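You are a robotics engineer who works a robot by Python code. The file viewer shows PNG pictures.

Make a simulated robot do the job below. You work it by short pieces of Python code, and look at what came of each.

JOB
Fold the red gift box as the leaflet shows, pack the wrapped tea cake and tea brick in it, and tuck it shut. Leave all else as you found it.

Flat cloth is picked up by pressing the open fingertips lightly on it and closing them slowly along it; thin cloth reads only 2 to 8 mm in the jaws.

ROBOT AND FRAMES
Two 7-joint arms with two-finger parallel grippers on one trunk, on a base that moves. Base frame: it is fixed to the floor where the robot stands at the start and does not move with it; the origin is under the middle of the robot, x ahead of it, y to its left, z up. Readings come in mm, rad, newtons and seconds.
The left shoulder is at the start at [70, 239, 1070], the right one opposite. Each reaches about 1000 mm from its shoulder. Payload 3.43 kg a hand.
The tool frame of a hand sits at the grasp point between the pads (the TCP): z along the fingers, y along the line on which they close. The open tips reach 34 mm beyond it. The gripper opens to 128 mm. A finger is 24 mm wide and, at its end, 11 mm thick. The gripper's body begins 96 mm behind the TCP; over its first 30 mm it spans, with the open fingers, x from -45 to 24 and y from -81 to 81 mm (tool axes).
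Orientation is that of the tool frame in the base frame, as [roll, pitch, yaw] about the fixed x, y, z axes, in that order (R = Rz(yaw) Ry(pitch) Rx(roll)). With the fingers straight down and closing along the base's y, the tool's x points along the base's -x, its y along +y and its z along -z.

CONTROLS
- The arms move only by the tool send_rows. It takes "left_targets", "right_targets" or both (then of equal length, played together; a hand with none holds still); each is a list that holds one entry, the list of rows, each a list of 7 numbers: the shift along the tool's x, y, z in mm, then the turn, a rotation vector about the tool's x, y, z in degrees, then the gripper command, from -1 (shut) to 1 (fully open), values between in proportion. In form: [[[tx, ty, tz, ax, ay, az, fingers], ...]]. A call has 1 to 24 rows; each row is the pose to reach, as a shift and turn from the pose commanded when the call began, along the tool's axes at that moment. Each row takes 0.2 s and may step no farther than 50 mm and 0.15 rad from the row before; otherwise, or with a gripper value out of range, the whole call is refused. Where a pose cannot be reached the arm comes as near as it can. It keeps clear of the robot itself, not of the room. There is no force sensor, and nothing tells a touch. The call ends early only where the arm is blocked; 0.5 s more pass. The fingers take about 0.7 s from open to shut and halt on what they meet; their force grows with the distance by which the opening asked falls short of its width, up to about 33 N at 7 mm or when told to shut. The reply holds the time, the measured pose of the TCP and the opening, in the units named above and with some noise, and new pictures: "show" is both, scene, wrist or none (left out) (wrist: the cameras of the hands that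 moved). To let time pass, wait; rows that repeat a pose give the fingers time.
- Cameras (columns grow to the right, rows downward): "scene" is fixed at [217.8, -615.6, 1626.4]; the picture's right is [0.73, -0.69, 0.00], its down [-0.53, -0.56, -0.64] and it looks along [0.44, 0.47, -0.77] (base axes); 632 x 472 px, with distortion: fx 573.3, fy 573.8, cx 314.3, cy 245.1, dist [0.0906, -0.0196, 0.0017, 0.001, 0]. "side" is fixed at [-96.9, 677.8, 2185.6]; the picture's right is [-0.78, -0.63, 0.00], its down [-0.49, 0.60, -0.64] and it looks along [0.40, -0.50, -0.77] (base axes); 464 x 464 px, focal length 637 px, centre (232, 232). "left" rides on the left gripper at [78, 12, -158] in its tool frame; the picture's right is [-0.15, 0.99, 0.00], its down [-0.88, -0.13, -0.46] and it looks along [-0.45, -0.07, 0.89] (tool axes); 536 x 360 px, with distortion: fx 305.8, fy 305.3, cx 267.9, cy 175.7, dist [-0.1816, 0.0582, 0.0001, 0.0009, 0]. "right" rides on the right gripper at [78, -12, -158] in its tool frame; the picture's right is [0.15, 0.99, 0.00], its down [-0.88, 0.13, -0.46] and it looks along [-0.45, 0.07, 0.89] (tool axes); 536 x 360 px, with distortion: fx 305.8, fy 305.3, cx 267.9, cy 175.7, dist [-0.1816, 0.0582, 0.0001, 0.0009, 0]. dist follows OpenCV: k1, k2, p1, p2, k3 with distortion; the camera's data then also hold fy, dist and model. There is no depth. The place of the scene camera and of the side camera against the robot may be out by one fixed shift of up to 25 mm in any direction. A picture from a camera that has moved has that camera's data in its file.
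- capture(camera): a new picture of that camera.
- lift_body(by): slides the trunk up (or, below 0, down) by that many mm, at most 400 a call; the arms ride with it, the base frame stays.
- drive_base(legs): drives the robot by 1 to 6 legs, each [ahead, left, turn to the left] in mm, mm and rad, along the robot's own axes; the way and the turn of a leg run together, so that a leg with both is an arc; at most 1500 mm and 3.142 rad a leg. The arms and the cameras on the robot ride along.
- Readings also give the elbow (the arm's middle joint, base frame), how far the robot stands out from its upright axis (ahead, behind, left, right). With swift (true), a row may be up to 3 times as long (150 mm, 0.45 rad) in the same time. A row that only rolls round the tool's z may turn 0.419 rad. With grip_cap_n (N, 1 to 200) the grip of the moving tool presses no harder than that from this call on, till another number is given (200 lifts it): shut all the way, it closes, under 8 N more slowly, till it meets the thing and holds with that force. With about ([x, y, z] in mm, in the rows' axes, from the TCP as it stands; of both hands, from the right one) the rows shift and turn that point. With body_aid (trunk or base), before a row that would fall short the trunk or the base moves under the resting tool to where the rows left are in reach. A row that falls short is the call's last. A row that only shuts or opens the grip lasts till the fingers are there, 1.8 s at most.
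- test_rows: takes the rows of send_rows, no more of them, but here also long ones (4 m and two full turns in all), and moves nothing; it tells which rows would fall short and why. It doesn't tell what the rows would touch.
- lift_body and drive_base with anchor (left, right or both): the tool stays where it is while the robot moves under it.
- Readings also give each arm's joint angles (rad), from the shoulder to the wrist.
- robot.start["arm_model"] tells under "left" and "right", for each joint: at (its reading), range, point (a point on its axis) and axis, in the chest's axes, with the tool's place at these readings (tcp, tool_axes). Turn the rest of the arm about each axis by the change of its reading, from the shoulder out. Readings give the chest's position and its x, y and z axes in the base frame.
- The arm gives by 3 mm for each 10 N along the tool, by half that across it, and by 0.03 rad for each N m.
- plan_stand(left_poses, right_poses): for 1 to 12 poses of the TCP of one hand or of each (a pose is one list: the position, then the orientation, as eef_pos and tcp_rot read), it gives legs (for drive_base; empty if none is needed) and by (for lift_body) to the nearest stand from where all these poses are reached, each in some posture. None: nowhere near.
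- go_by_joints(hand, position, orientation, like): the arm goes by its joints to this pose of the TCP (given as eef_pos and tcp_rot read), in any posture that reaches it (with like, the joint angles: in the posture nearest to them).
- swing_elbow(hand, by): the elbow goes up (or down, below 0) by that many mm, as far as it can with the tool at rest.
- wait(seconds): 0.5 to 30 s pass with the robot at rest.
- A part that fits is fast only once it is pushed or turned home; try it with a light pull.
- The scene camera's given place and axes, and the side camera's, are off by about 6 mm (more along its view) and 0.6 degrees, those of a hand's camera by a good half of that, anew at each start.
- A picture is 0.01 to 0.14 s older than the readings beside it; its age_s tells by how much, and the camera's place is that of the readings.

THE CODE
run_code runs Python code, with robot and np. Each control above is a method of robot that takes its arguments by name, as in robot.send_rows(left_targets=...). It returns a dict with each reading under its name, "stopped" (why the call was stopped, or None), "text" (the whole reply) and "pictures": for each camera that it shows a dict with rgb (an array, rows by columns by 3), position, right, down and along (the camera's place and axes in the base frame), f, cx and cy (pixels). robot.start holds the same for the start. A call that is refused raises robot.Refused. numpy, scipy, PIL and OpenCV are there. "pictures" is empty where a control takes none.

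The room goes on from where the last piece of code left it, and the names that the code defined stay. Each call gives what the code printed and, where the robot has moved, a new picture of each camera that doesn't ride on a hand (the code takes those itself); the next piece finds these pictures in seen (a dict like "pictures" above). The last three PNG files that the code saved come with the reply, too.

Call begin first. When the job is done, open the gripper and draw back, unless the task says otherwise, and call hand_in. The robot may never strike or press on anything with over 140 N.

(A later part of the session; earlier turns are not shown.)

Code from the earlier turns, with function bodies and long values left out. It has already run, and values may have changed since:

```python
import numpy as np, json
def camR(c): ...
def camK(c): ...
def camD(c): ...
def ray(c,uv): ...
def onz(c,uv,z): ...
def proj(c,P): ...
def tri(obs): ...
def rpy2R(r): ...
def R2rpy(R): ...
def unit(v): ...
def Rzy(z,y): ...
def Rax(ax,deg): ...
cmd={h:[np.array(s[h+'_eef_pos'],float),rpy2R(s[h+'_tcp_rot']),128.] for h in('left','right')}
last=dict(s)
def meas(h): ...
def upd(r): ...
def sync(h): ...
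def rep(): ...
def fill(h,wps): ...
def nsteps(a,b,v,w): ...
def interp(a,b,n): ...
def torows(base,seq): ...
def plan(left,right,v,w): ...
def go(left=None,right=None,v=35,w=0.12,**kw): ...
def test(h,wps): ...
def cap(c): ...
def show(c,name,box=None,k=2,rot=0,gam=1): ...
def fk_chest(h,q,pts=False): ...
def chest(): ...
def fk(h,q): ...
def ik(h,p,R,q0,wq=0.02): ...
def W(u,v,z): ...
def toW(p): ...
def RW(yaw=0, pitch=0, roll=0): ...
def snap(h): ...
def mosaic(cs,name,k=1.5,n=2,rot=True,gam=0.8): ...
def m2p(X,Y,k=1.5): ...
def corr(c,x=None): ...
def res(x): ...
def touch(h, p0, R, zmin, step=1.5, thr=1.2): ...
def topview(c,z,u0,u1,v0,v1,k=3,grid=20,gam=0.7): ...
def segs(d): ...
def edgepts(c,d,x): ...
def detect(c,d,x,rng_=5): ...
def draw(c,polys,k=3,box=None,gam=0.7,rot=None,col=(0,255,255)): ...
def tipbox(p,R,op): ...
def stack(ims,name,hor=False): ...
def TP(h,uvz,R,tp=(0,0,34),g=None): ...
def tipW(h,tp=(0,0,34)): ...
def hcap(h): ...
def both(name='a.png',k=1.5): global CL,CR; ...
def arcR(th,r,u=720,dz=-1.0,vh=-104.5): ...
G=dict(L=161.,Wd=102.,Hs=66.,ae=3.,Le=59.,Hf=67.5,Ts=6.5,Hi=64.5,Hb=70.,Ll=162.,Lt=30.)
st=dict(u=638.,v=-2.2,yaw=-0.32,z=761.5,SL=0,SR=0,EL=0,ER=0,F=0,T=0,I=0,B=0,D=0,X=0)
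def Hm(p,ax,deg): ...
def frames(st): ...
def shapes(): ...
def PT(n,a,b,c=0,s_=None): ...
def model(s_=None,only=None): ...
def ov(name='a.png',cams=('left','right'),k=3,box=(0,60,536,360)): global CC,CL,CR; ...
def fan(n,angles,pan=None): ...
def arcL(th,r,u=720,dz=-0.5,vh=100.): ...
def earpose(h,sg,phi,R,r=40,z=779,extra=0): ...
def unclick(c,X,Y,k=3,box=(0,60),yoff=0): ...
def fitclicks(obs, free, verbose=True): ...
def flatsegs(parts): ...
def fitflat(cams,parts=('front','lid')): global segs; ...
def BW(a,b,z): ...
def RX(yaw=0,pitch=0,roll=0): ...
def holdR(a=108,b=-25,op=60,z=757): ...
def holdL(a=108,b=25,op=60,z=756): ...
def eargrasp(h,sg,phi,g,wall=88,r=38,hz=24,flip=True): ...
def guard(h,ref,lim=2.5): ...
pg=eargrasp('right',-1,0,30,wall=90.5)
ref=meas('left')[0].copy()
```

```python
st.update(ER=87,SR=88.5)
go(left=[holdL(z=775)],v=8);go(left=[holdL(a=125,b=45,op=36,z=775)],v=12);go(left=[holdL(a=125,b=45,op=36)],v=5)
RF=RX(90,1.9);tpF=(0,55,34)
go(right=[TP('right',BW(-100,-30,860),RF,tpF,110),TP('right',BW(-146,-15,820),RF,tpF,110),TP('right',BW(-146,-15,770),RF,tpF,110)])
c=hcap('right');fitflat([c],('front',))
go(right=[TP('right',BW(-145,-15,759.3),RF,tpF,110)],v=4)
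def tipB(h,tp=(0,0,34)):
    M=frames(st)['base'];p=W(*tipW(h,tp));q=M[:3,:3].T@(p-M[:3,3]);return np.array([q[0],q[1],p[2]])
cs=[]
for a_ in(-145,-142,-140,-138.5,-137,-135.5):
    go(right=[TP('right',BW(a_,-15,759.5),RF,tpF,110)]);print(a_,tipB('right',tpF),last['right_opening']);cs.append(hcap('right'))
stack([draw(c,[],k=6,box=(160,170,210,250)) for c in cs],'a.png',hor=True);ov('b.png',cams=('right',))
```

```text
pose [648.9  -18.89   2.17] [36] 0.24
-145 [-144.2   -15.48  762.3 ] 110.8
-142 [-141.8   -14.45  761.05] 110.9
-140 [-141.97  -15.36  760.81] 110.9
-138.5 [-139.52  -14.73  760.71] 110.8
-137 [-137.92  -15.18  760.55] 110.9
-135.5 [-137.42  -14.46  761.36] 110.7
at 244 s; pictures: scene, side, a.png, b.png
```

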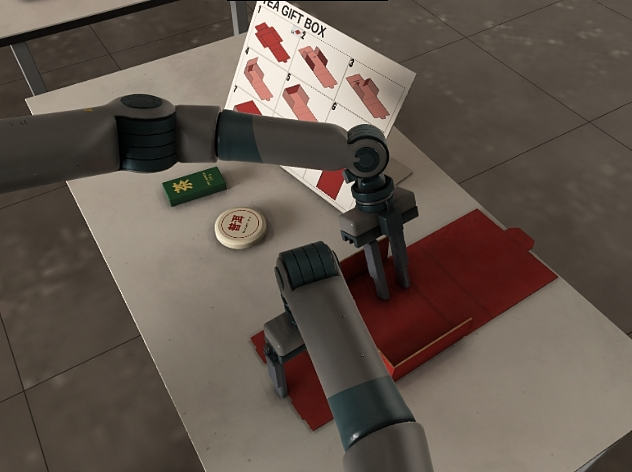

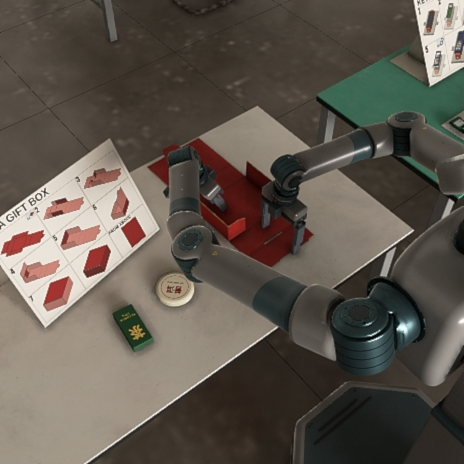

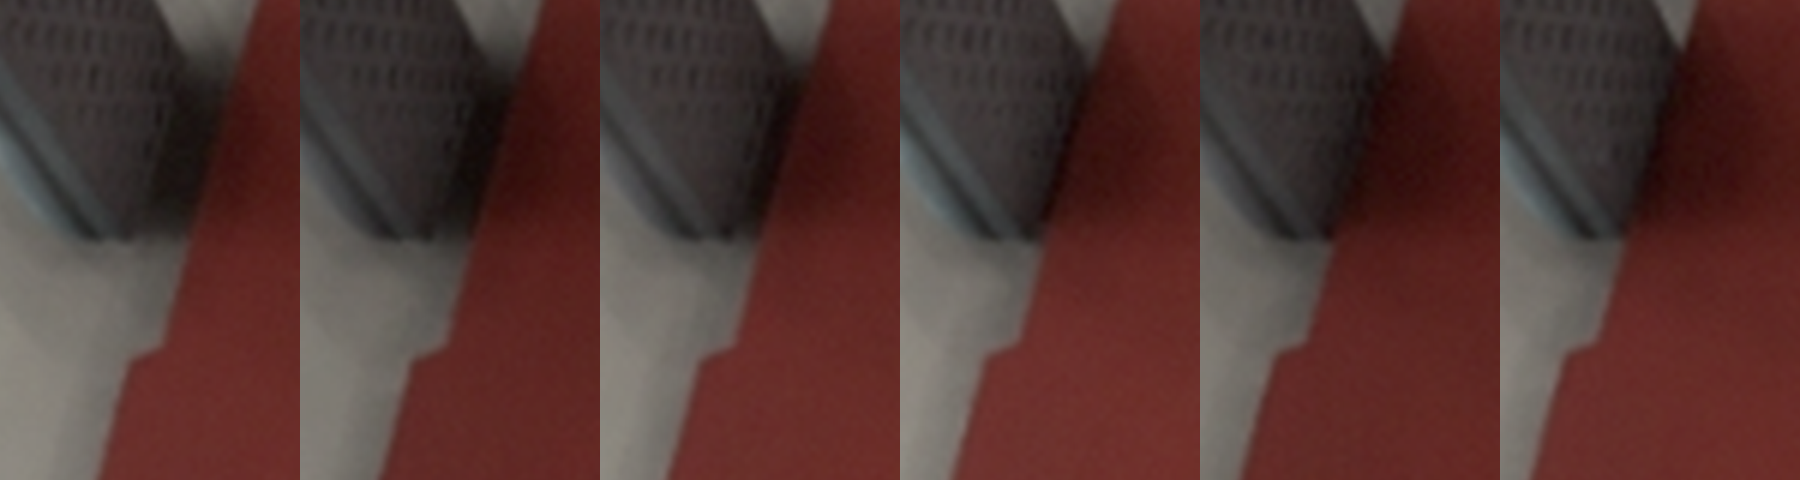

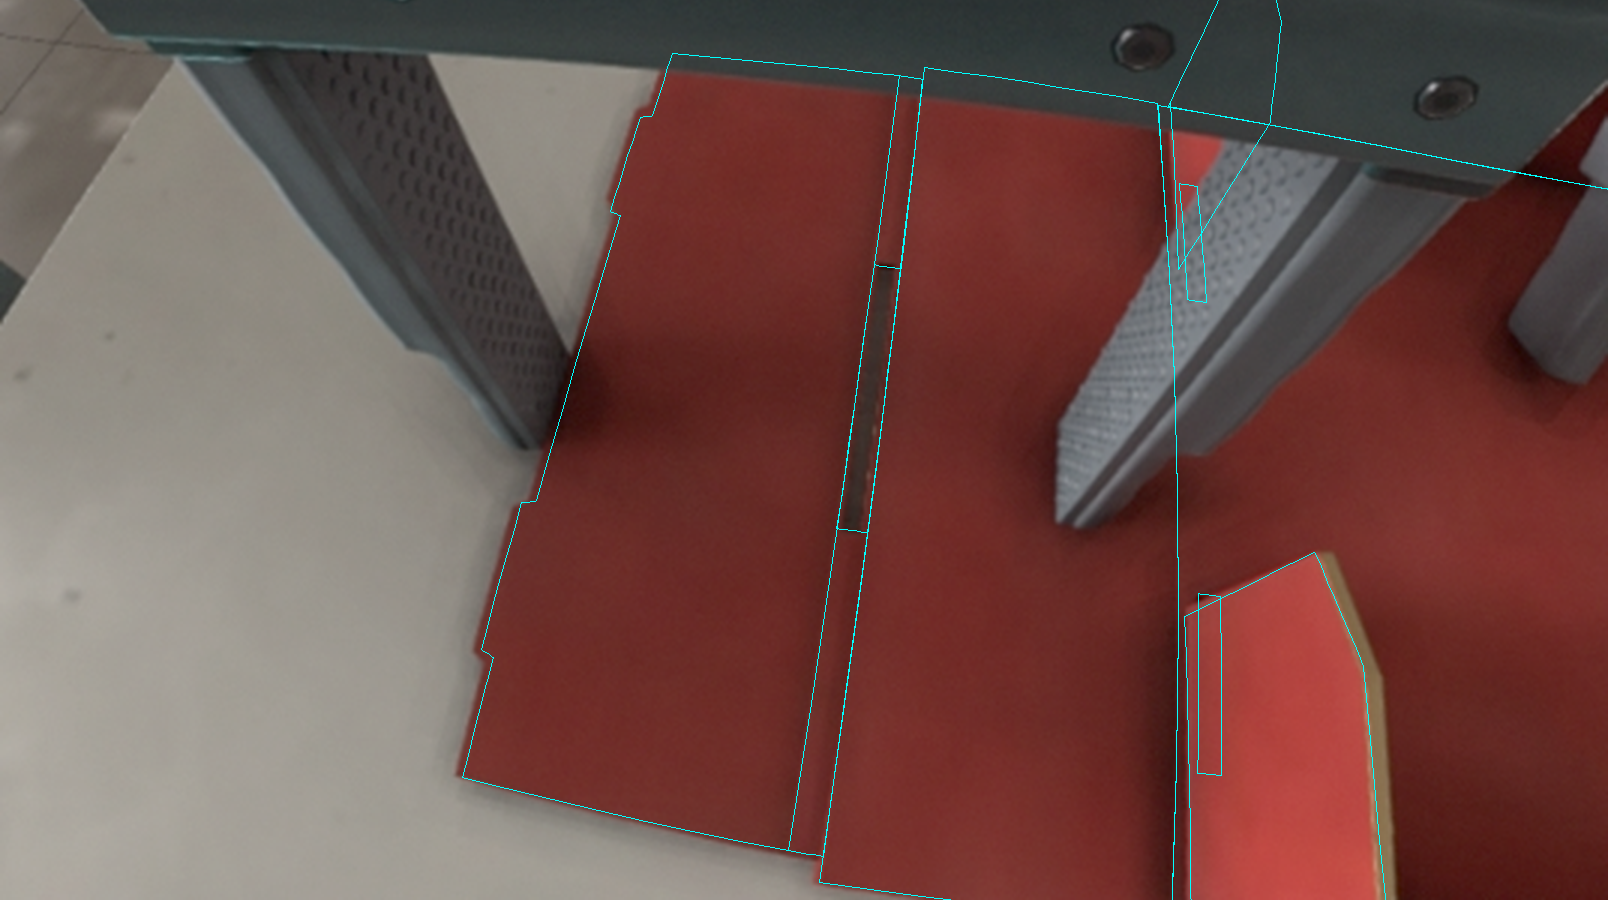

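```python
go(right=[TP('right',BW(-134.3,-15,759.5),RF,tpF,110)]);print(tipB('right',tpF),last['right_opening'])
cs=[]
for z_ in(760.5,761.5,762.5,764,766,769):
    go(right=[TP('right',BW(-134.3,-15,z_),RF,tpF,110)]);print(z_,tipB('right',tpF),last['right_opening']);cs.append(hcap('right'))
stack([draw(c,model(),k=3,box=(140,80,320,360)) for c in cs[1::2]],'a.png',hor=True)
```

```text
[-136.89  -14.57  761.36] 111.0
760.5 [-136.43  -14.9   761.06] 111.0
761.5 [-136.41  -14.99  761.16] 110.9
762.5 [-135.31  -15.37  761.6 ] 110.9
764 [-135.48  -15.93  764.25] 110.8
766 [-134.77  -14.61  765.8 ] 110.8
769 [-135.72  -15.6   767.99] 110.7
at 247 s; pictures: scene, side, a.png
```

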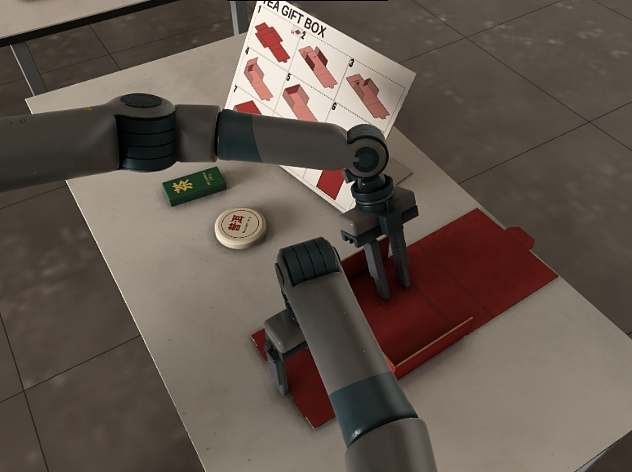

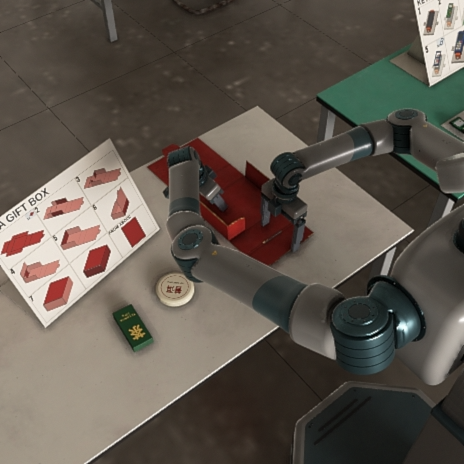

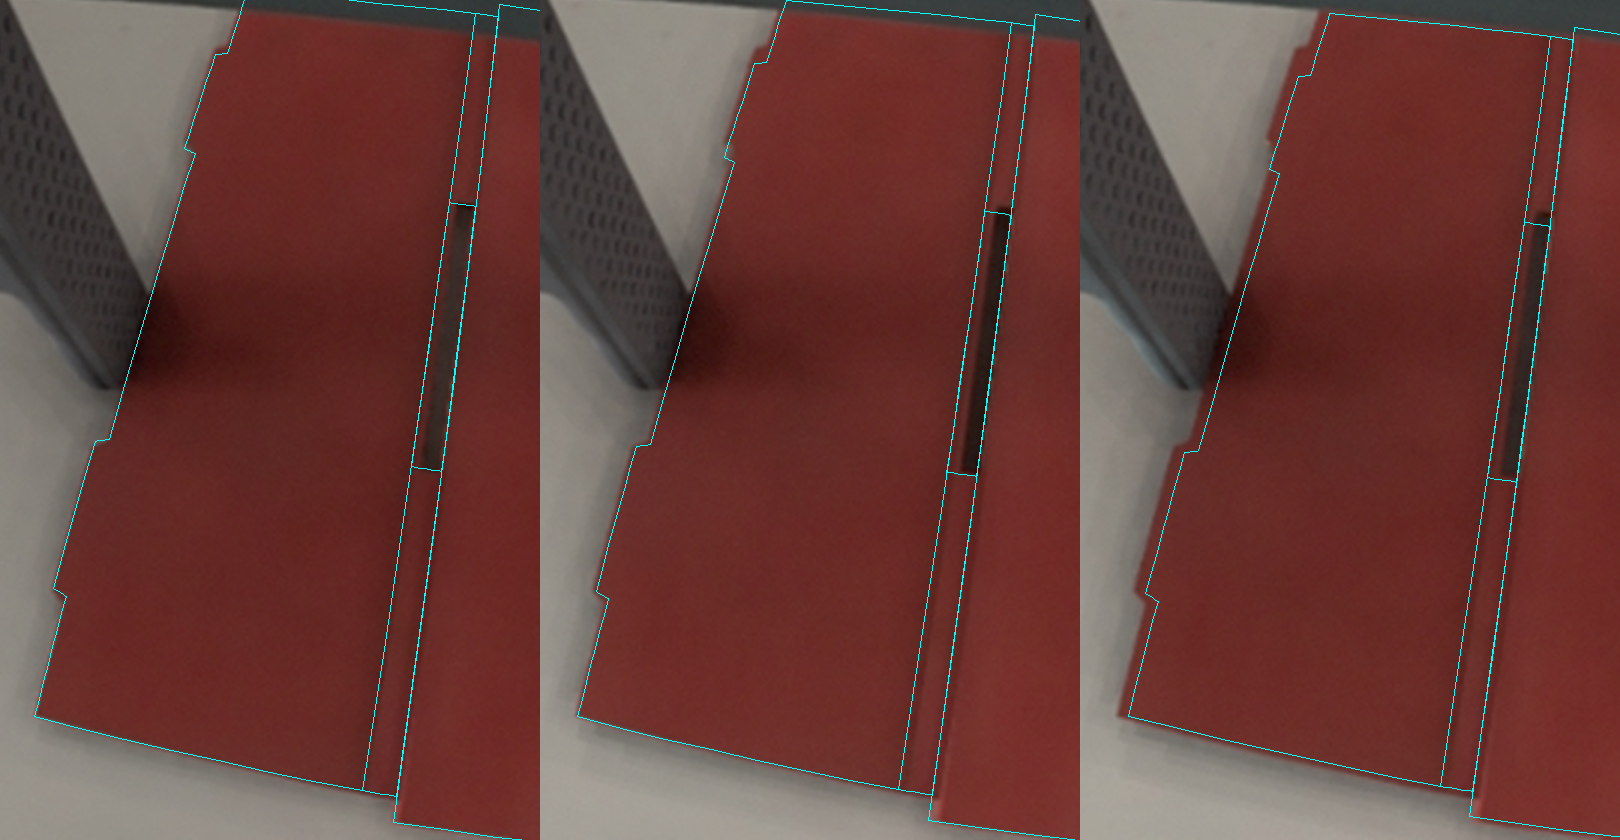

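```python
def arcF(th,r,ac=-70.5,b=-15,dz=-0.5):
    t=np.radians(th);return BW(ac-r*np.cos(t),b,761.5+r*np.sin(t)+dz)
go(right=[TP('right',arcF(t,r_),RF,tpF,110) for t,r_ in((9,63.6),(12,63.3),(15,63),(18,63),(22,63))],v=8)
print(tipB('right',tpF),last['right_opening']);st.update(T=11,I=11);c1=hcap('right');im1=draw(c1,model(),box=(0,60,536,360))
go(right=[TP('right',arcF(t,63),RF,tpF,110) for t in(26,30,34,38,42,46)],v=8)
print(tipB('right',tpF),last['right_opening']);st.update(T=23,I=23);c2=hcap('right');stack([im1,draw(c2,model(),box=(0,60,536,360))],'a.png')
```

```text
[-132.53  -15.44  784.71] 111.0
[-117.64  -15.5   808.14] 111.2
at 250 s; pictures: scene, side, a.png
```

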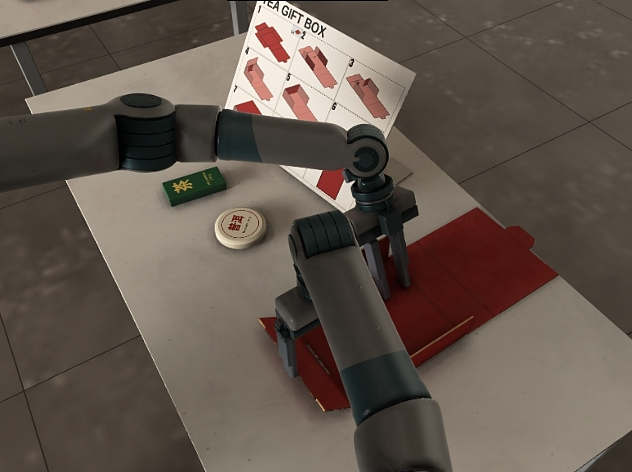

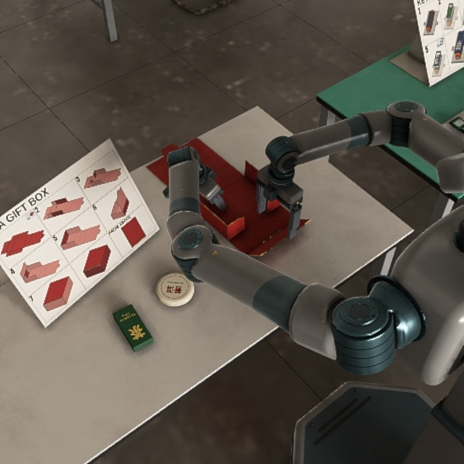

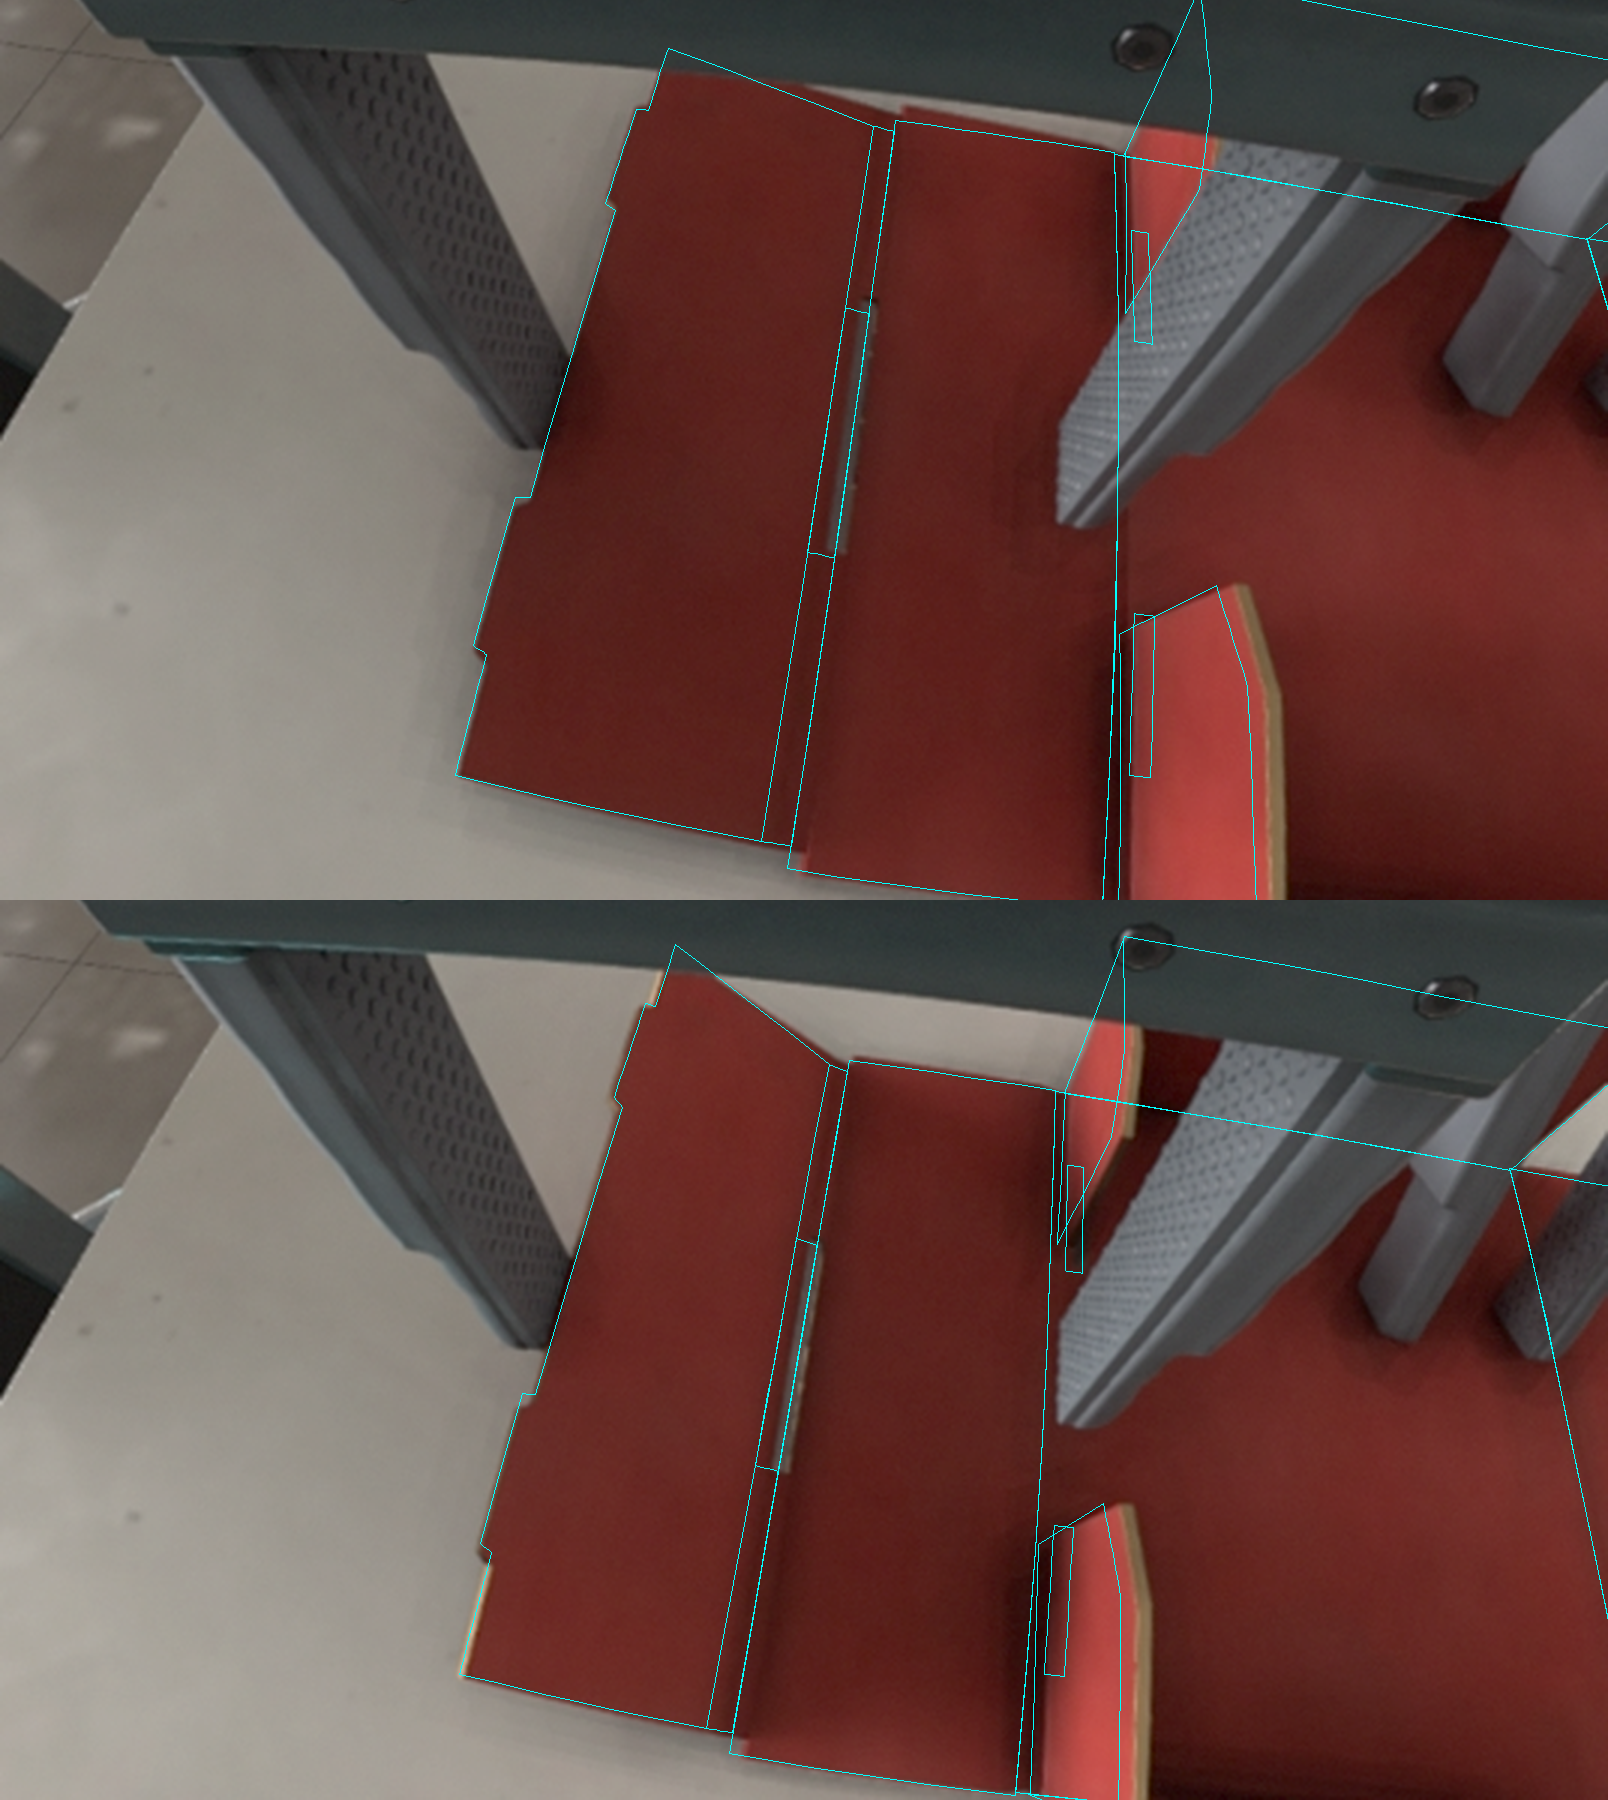

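```python
go(right=[TP('right',arcF(t,r_),RF,tpF,110) for t,r_ in((50,63.3),(55,63),(60,62),(65,60))],v=6)
print(tipB('right',tpF),last['right_opening'],meas('left')[0]-cmd['left'][0])
for q in[(-92,814),(-88,812),(-84,810),(-80,808),(-77,806)]:
    go(right=[TP('right',BW(q[0],-15,q[1]),RF,tpF,110)],v=6);print(q,tipB('right',tpF),last['right_opening'])
st.update(T=43,I=43);ov()
```

```text
[-97.36 -15.82 817.47] 110.9 [ 3.   -0.42  5.51]
(-92, 814) [-92.12 -15.68 814.7 ] 110.8
(-88, 812) [-89.78 -15.69 814.9 ] 110.8
(-84, 810) [-85.64 -14.83 811.8 ] 110.7
(-80, 808) [-80.16 -16.51 808.9 ] 110.7
(-77, 806) [-78.48 -15.48 806.83] 110.6
at 254 s; pictures: scene, side, a.png
```

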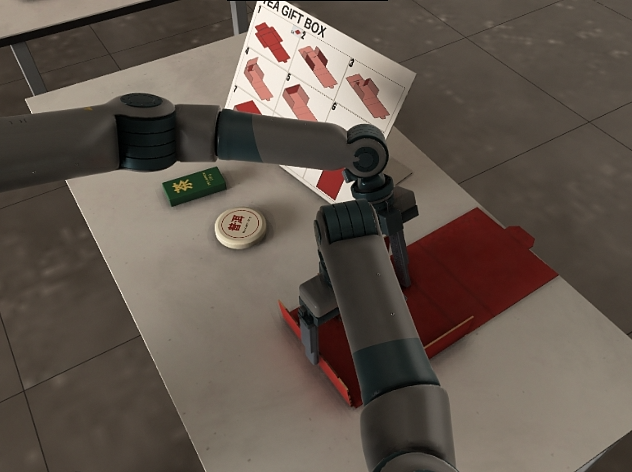

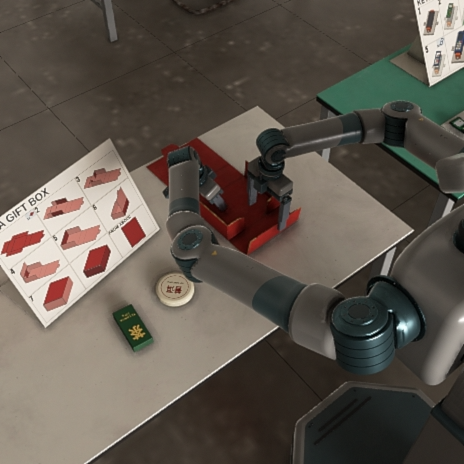

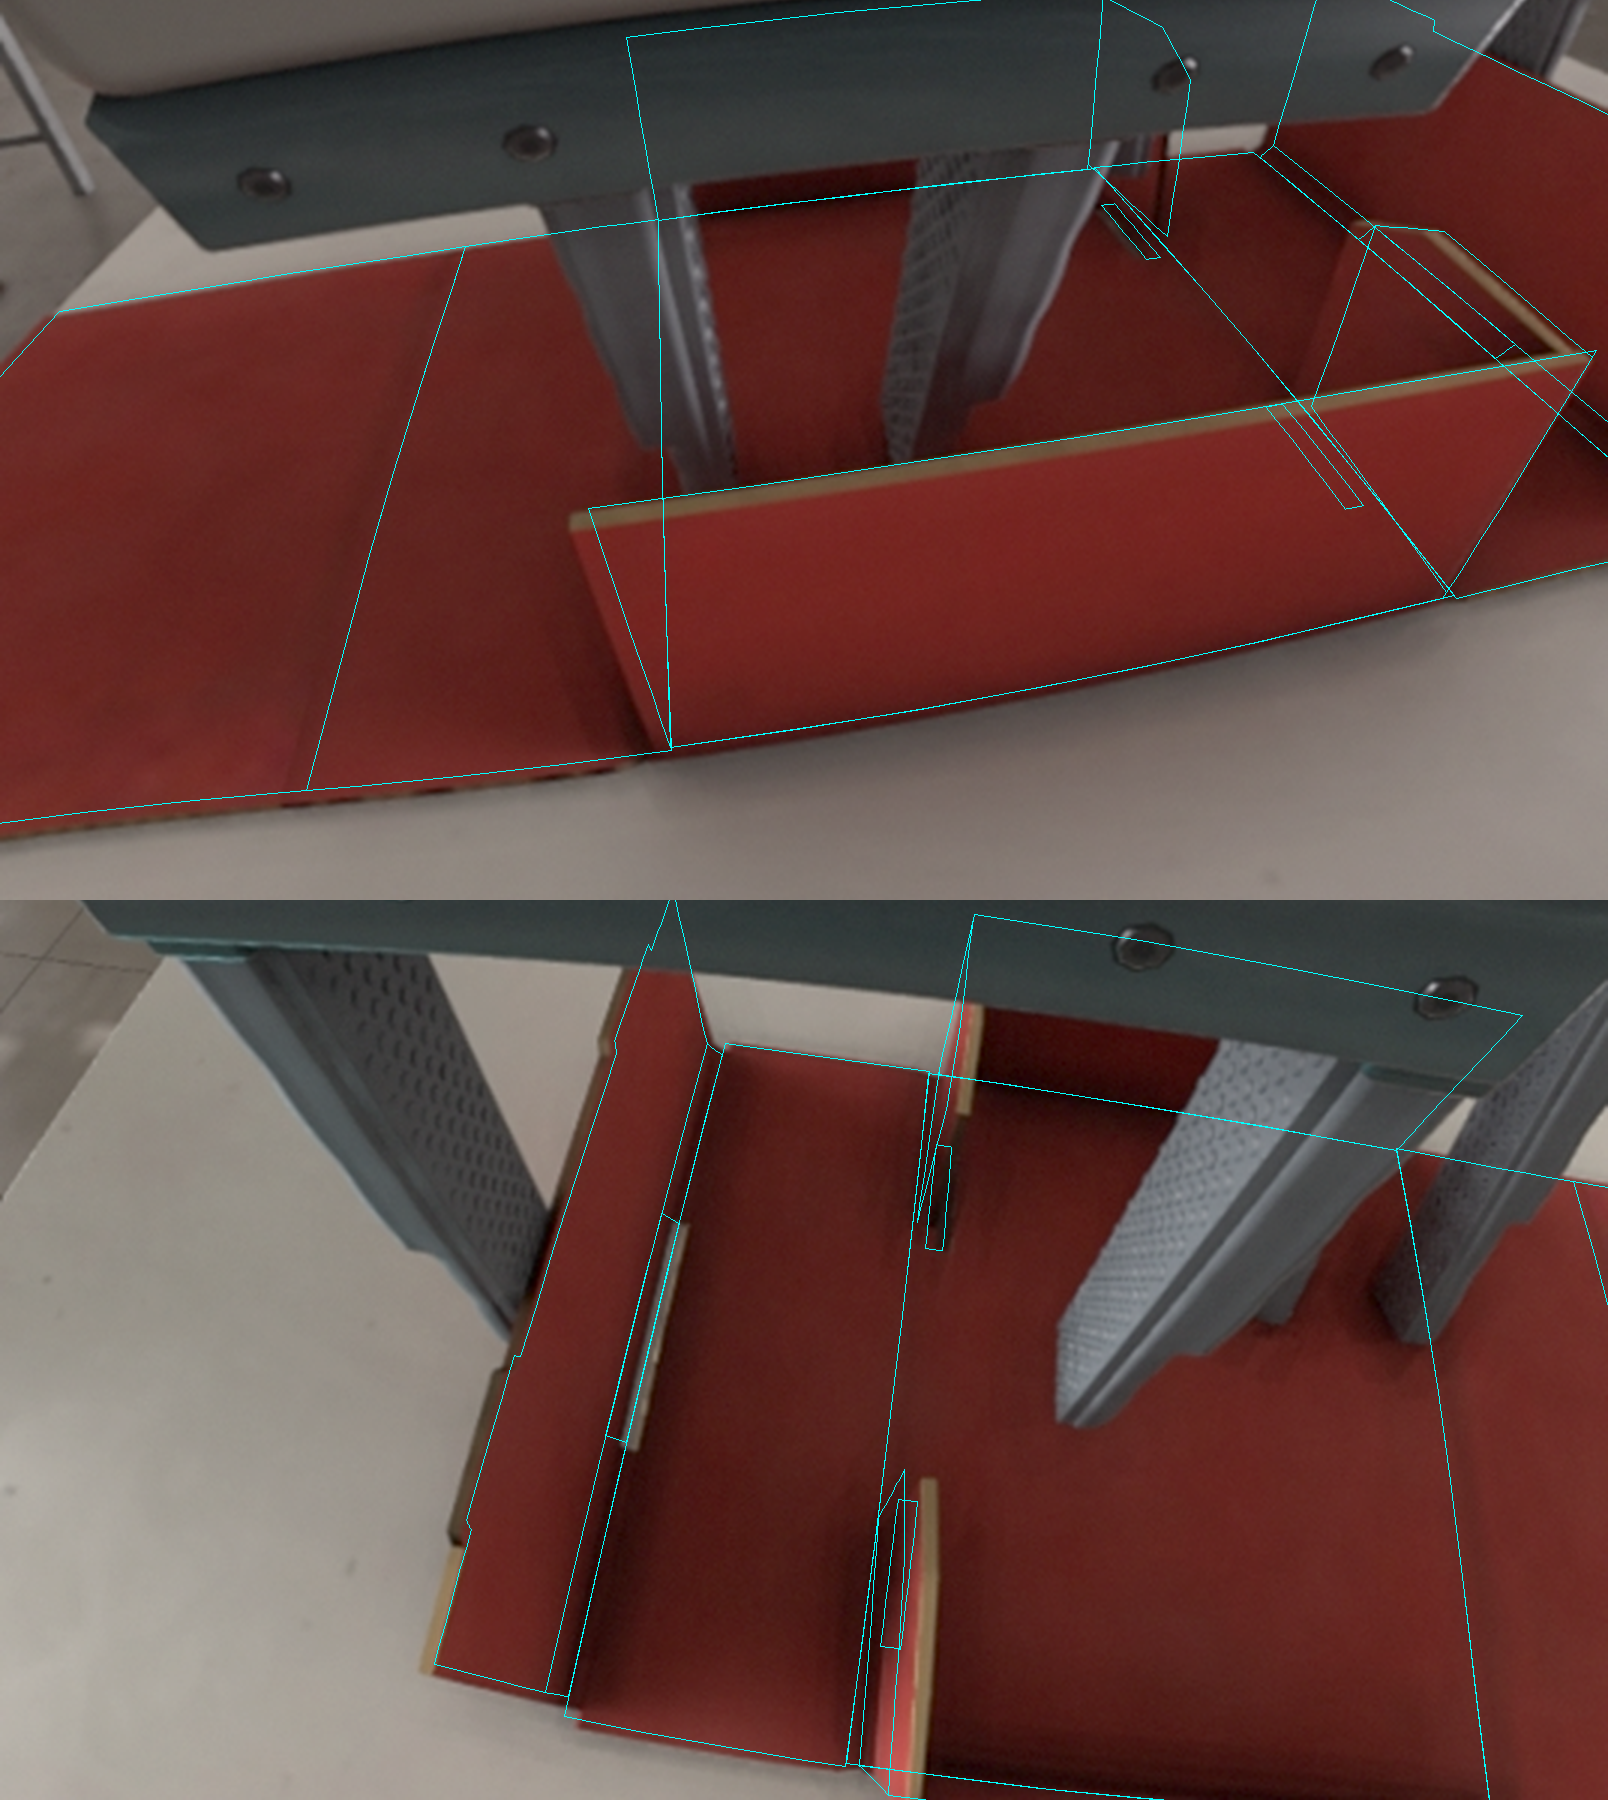

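```python
c=CC['right'];U=lambda X,Y:unclick(c,X,Y,yoff=900)
fitclicks([(c,U(578,1726),'F',-67.5,-103.3,1.5),(c,U(731,1045),'F',-67.5,103.3,1.5),(c,U(688,1225),'F',-67.5,33.5,1.5),(c,U(638,1450),'F',-67.5,-33.5,1.5),(c,U(943,1252),'base',7,37,1.5)],['u','v','yaw'])
fitclicks([(c,U(930,1479),'ER',-56,-156.5),(c,U(931,1575),'ER',-37,-166.5),(c,U(963,1114),'EL',-56,156.5)],['ER','EL','SR','SL'])
st['I']=40
fitclicks([(c,U(426,1673),'I',-138.5,-96),(c,U(455,1546),'I',-138.5,-72),(c,U(606,1056),'I',-138.5,38)],['T','I'])
draw(c,model(),box=(0,60,536,360)).save('a.png')
```

```text
{'u': 652.4, 'v': -19.8, 'yaw': 2.6} res [ 0.2 -0.8 -0.1  0.7  0.1 -0.3  0.3  0.5 -0.6  0.5]
{'ER': 88.5, 'EL': 89.3, 'SR': 87.5, 'SL': 88.4} res [-0.1 -0.6  0.1  0.4 -0.   0. ]
{'T': 46.5, 'I': 34.2} res [ 0.5  0.5 -1.8  3.2  0.7 -0.7]
at 254 s; pictures: a.png
```

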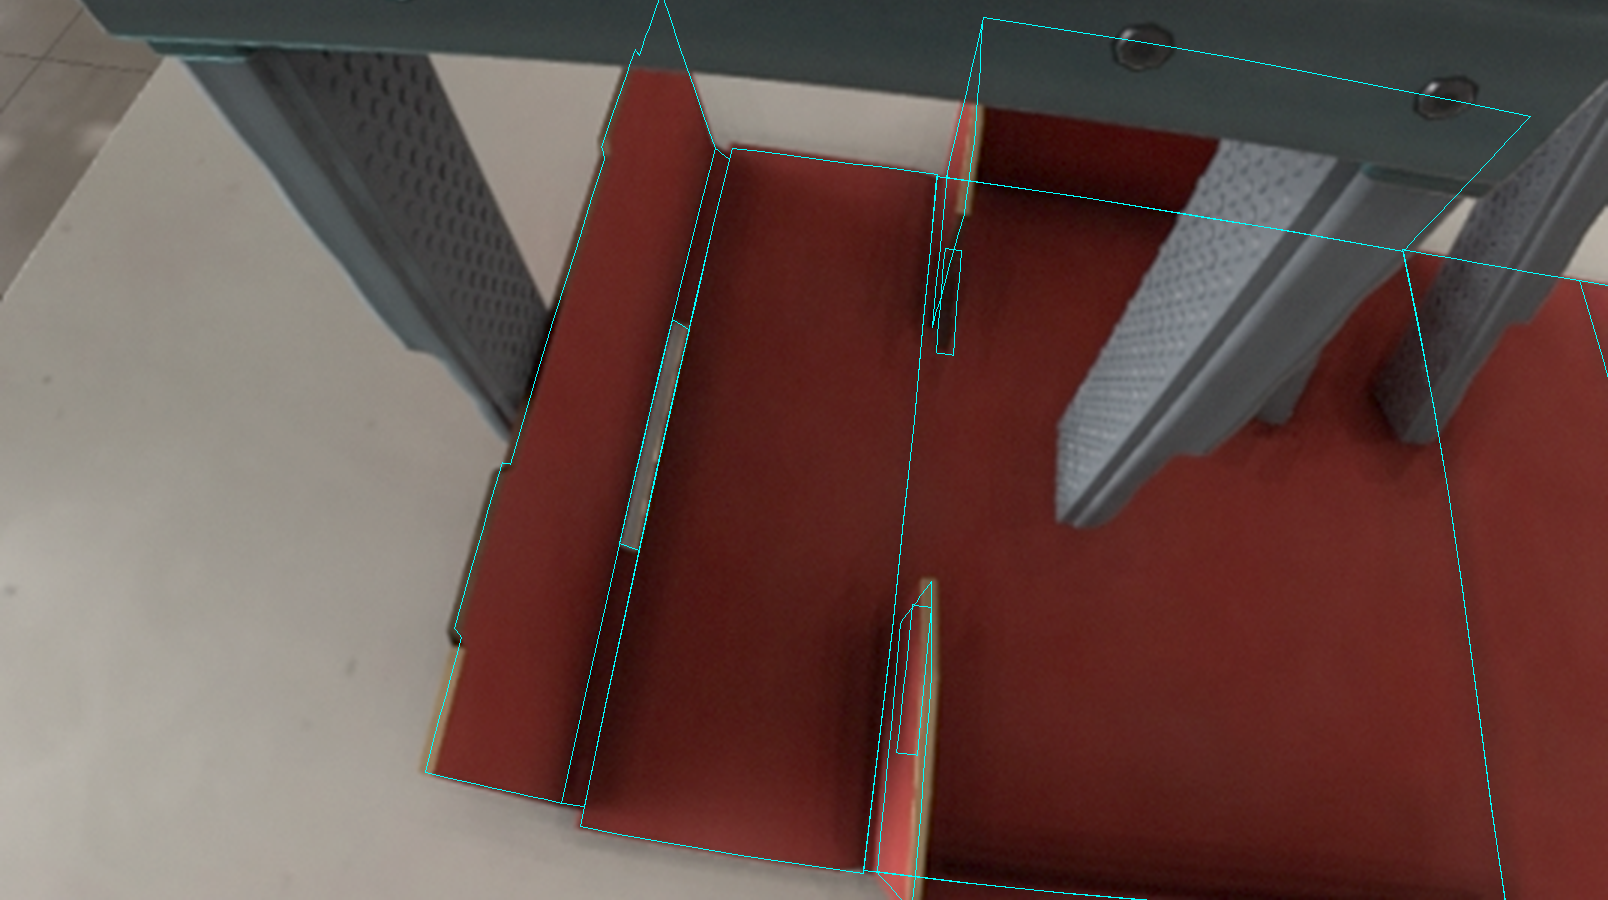

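```python
def flapgrasp(F,ab,g,r=41,b=-15,off=0,split=.55):
    psi=ab-F;s_=dict(st);s_.update(F=F,T=split*psi,I=(1-split)*psi)
    p=toW(PT('I',-G['Hf']-G['Ts']-r,b,0,s_));R=RX(90,90-ab)
    return TP('right',p,R,(0,off,34),g)
go(right=[flapgrasp(0,81,110,off=55-2.5)],v=4,w=0.04)
for g in(85,60,35,12): go(right=[flapgrasp(0,81,g,off=g/2-3)],v=4)
go(right=[flapgrasp(0,81,2.2)]);upd(robot.wait(seconds=0.5));print(last['right_opening'])
ref=meas('left')[0].copy()
for f0 in range(0,45,15):
    go(right=[flapgrasp(f,81+f/10,2.2) for f in(f0+5,f0+10,f0+15)]);print(f0+15,meas('right')[0]-cmd['right'][0],last['right_opening'],meas('left')[0]-ref);guard('left',ref,3)
st.update(F=45,T=22,I=18.5);ov()
```

```text
1.8
15 [ 0.29  0.12 -0.36] 1.8 [-0.4  0.   0.5]
30 [-0.68 -0.15 -0.65] 1.8 [-0.5 -0.9  0.6]
45 [-1.16  0.44  0.21] 1.8 [-1.4 -0.5  1. ]
at 265 s; pictures: scene, side, a.png
```

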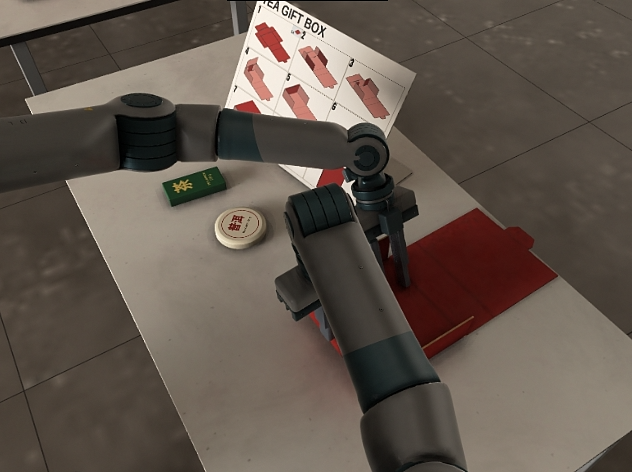

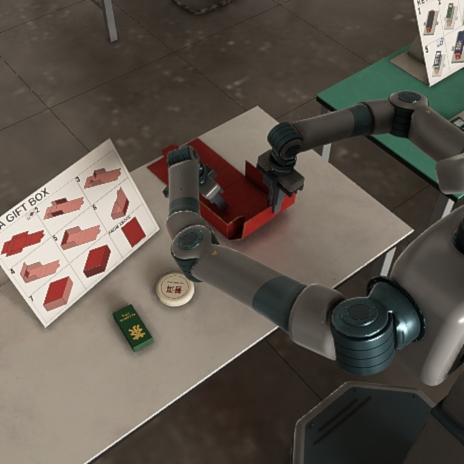

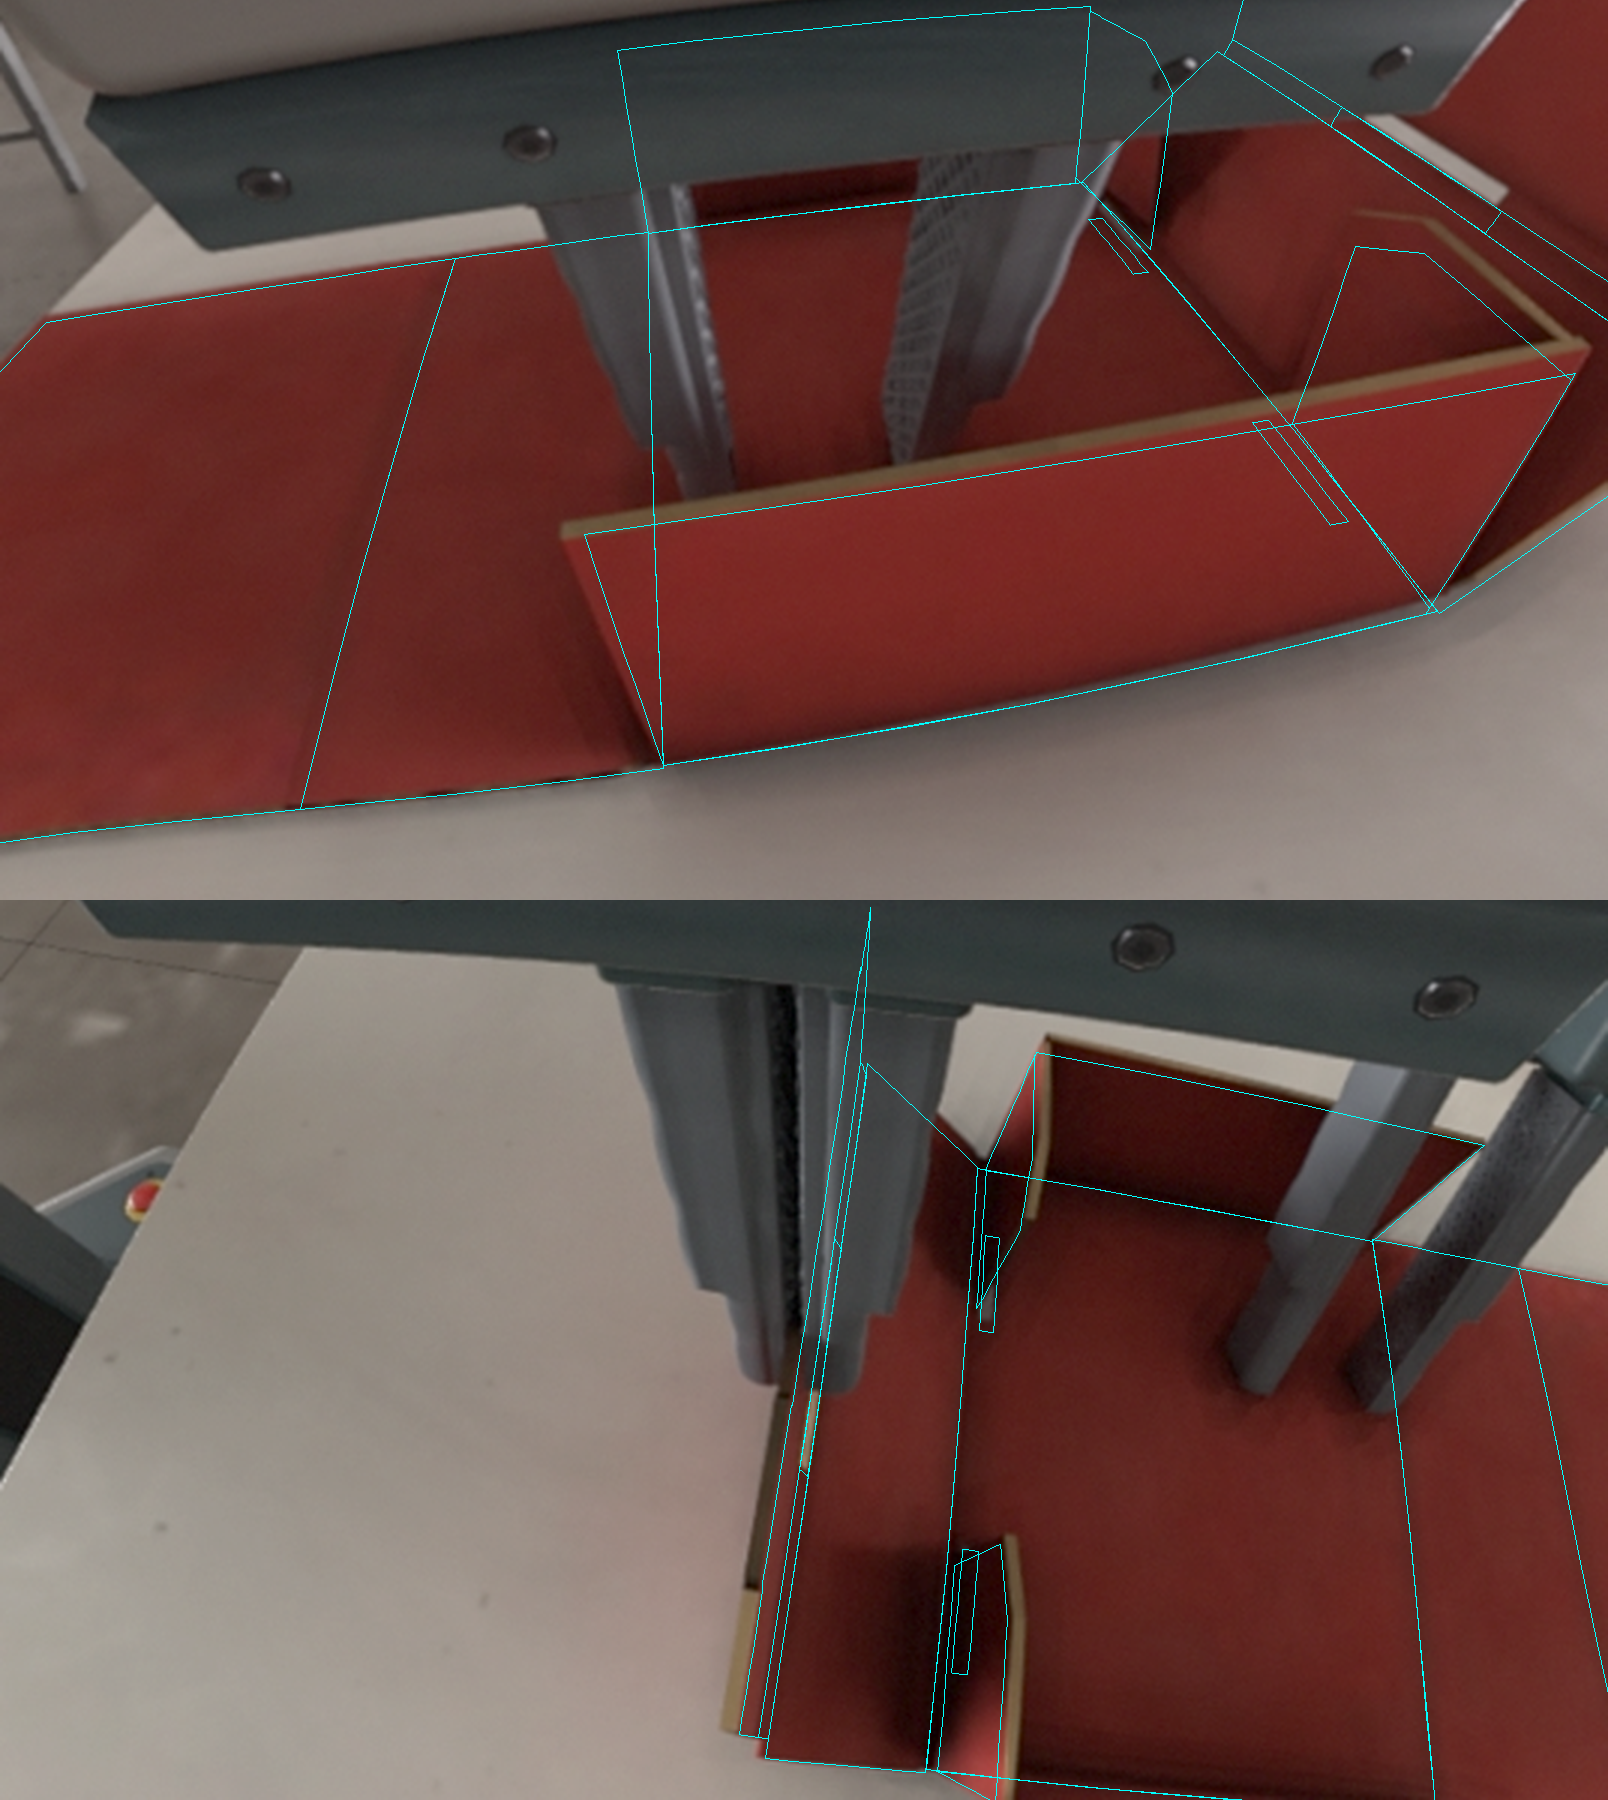

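```python
go(right=[flapgrasp(45,85.5,2.2,r=37.5)])
for fs in((50,55,60),(65,70,75),(79,83,87)):
    go(right=[flapgrasp(f,81+f/10,2.2,r=37.5) for f in fs]);print(fs[-1],meas('right')[0]-cmd['right'][0],last['right_opening'],meas('left')[0]-ref);guard('left',ref,3)
st.update(F=87,T=1.5,I=1.2);ov()
```

```text
60 [-0.76 -0.6   0.67] 1.8 [-0.3 -1.3  1.5]
75 [-2.4  -0.01  1.18] 1.8 [-0.2 -1.3  1.6]
87 [-1.51 -0.89  1.2 ] 1.8 [-0.2 -1.3  1.6]
at 268 s; pictures: scene, side, a.png
```

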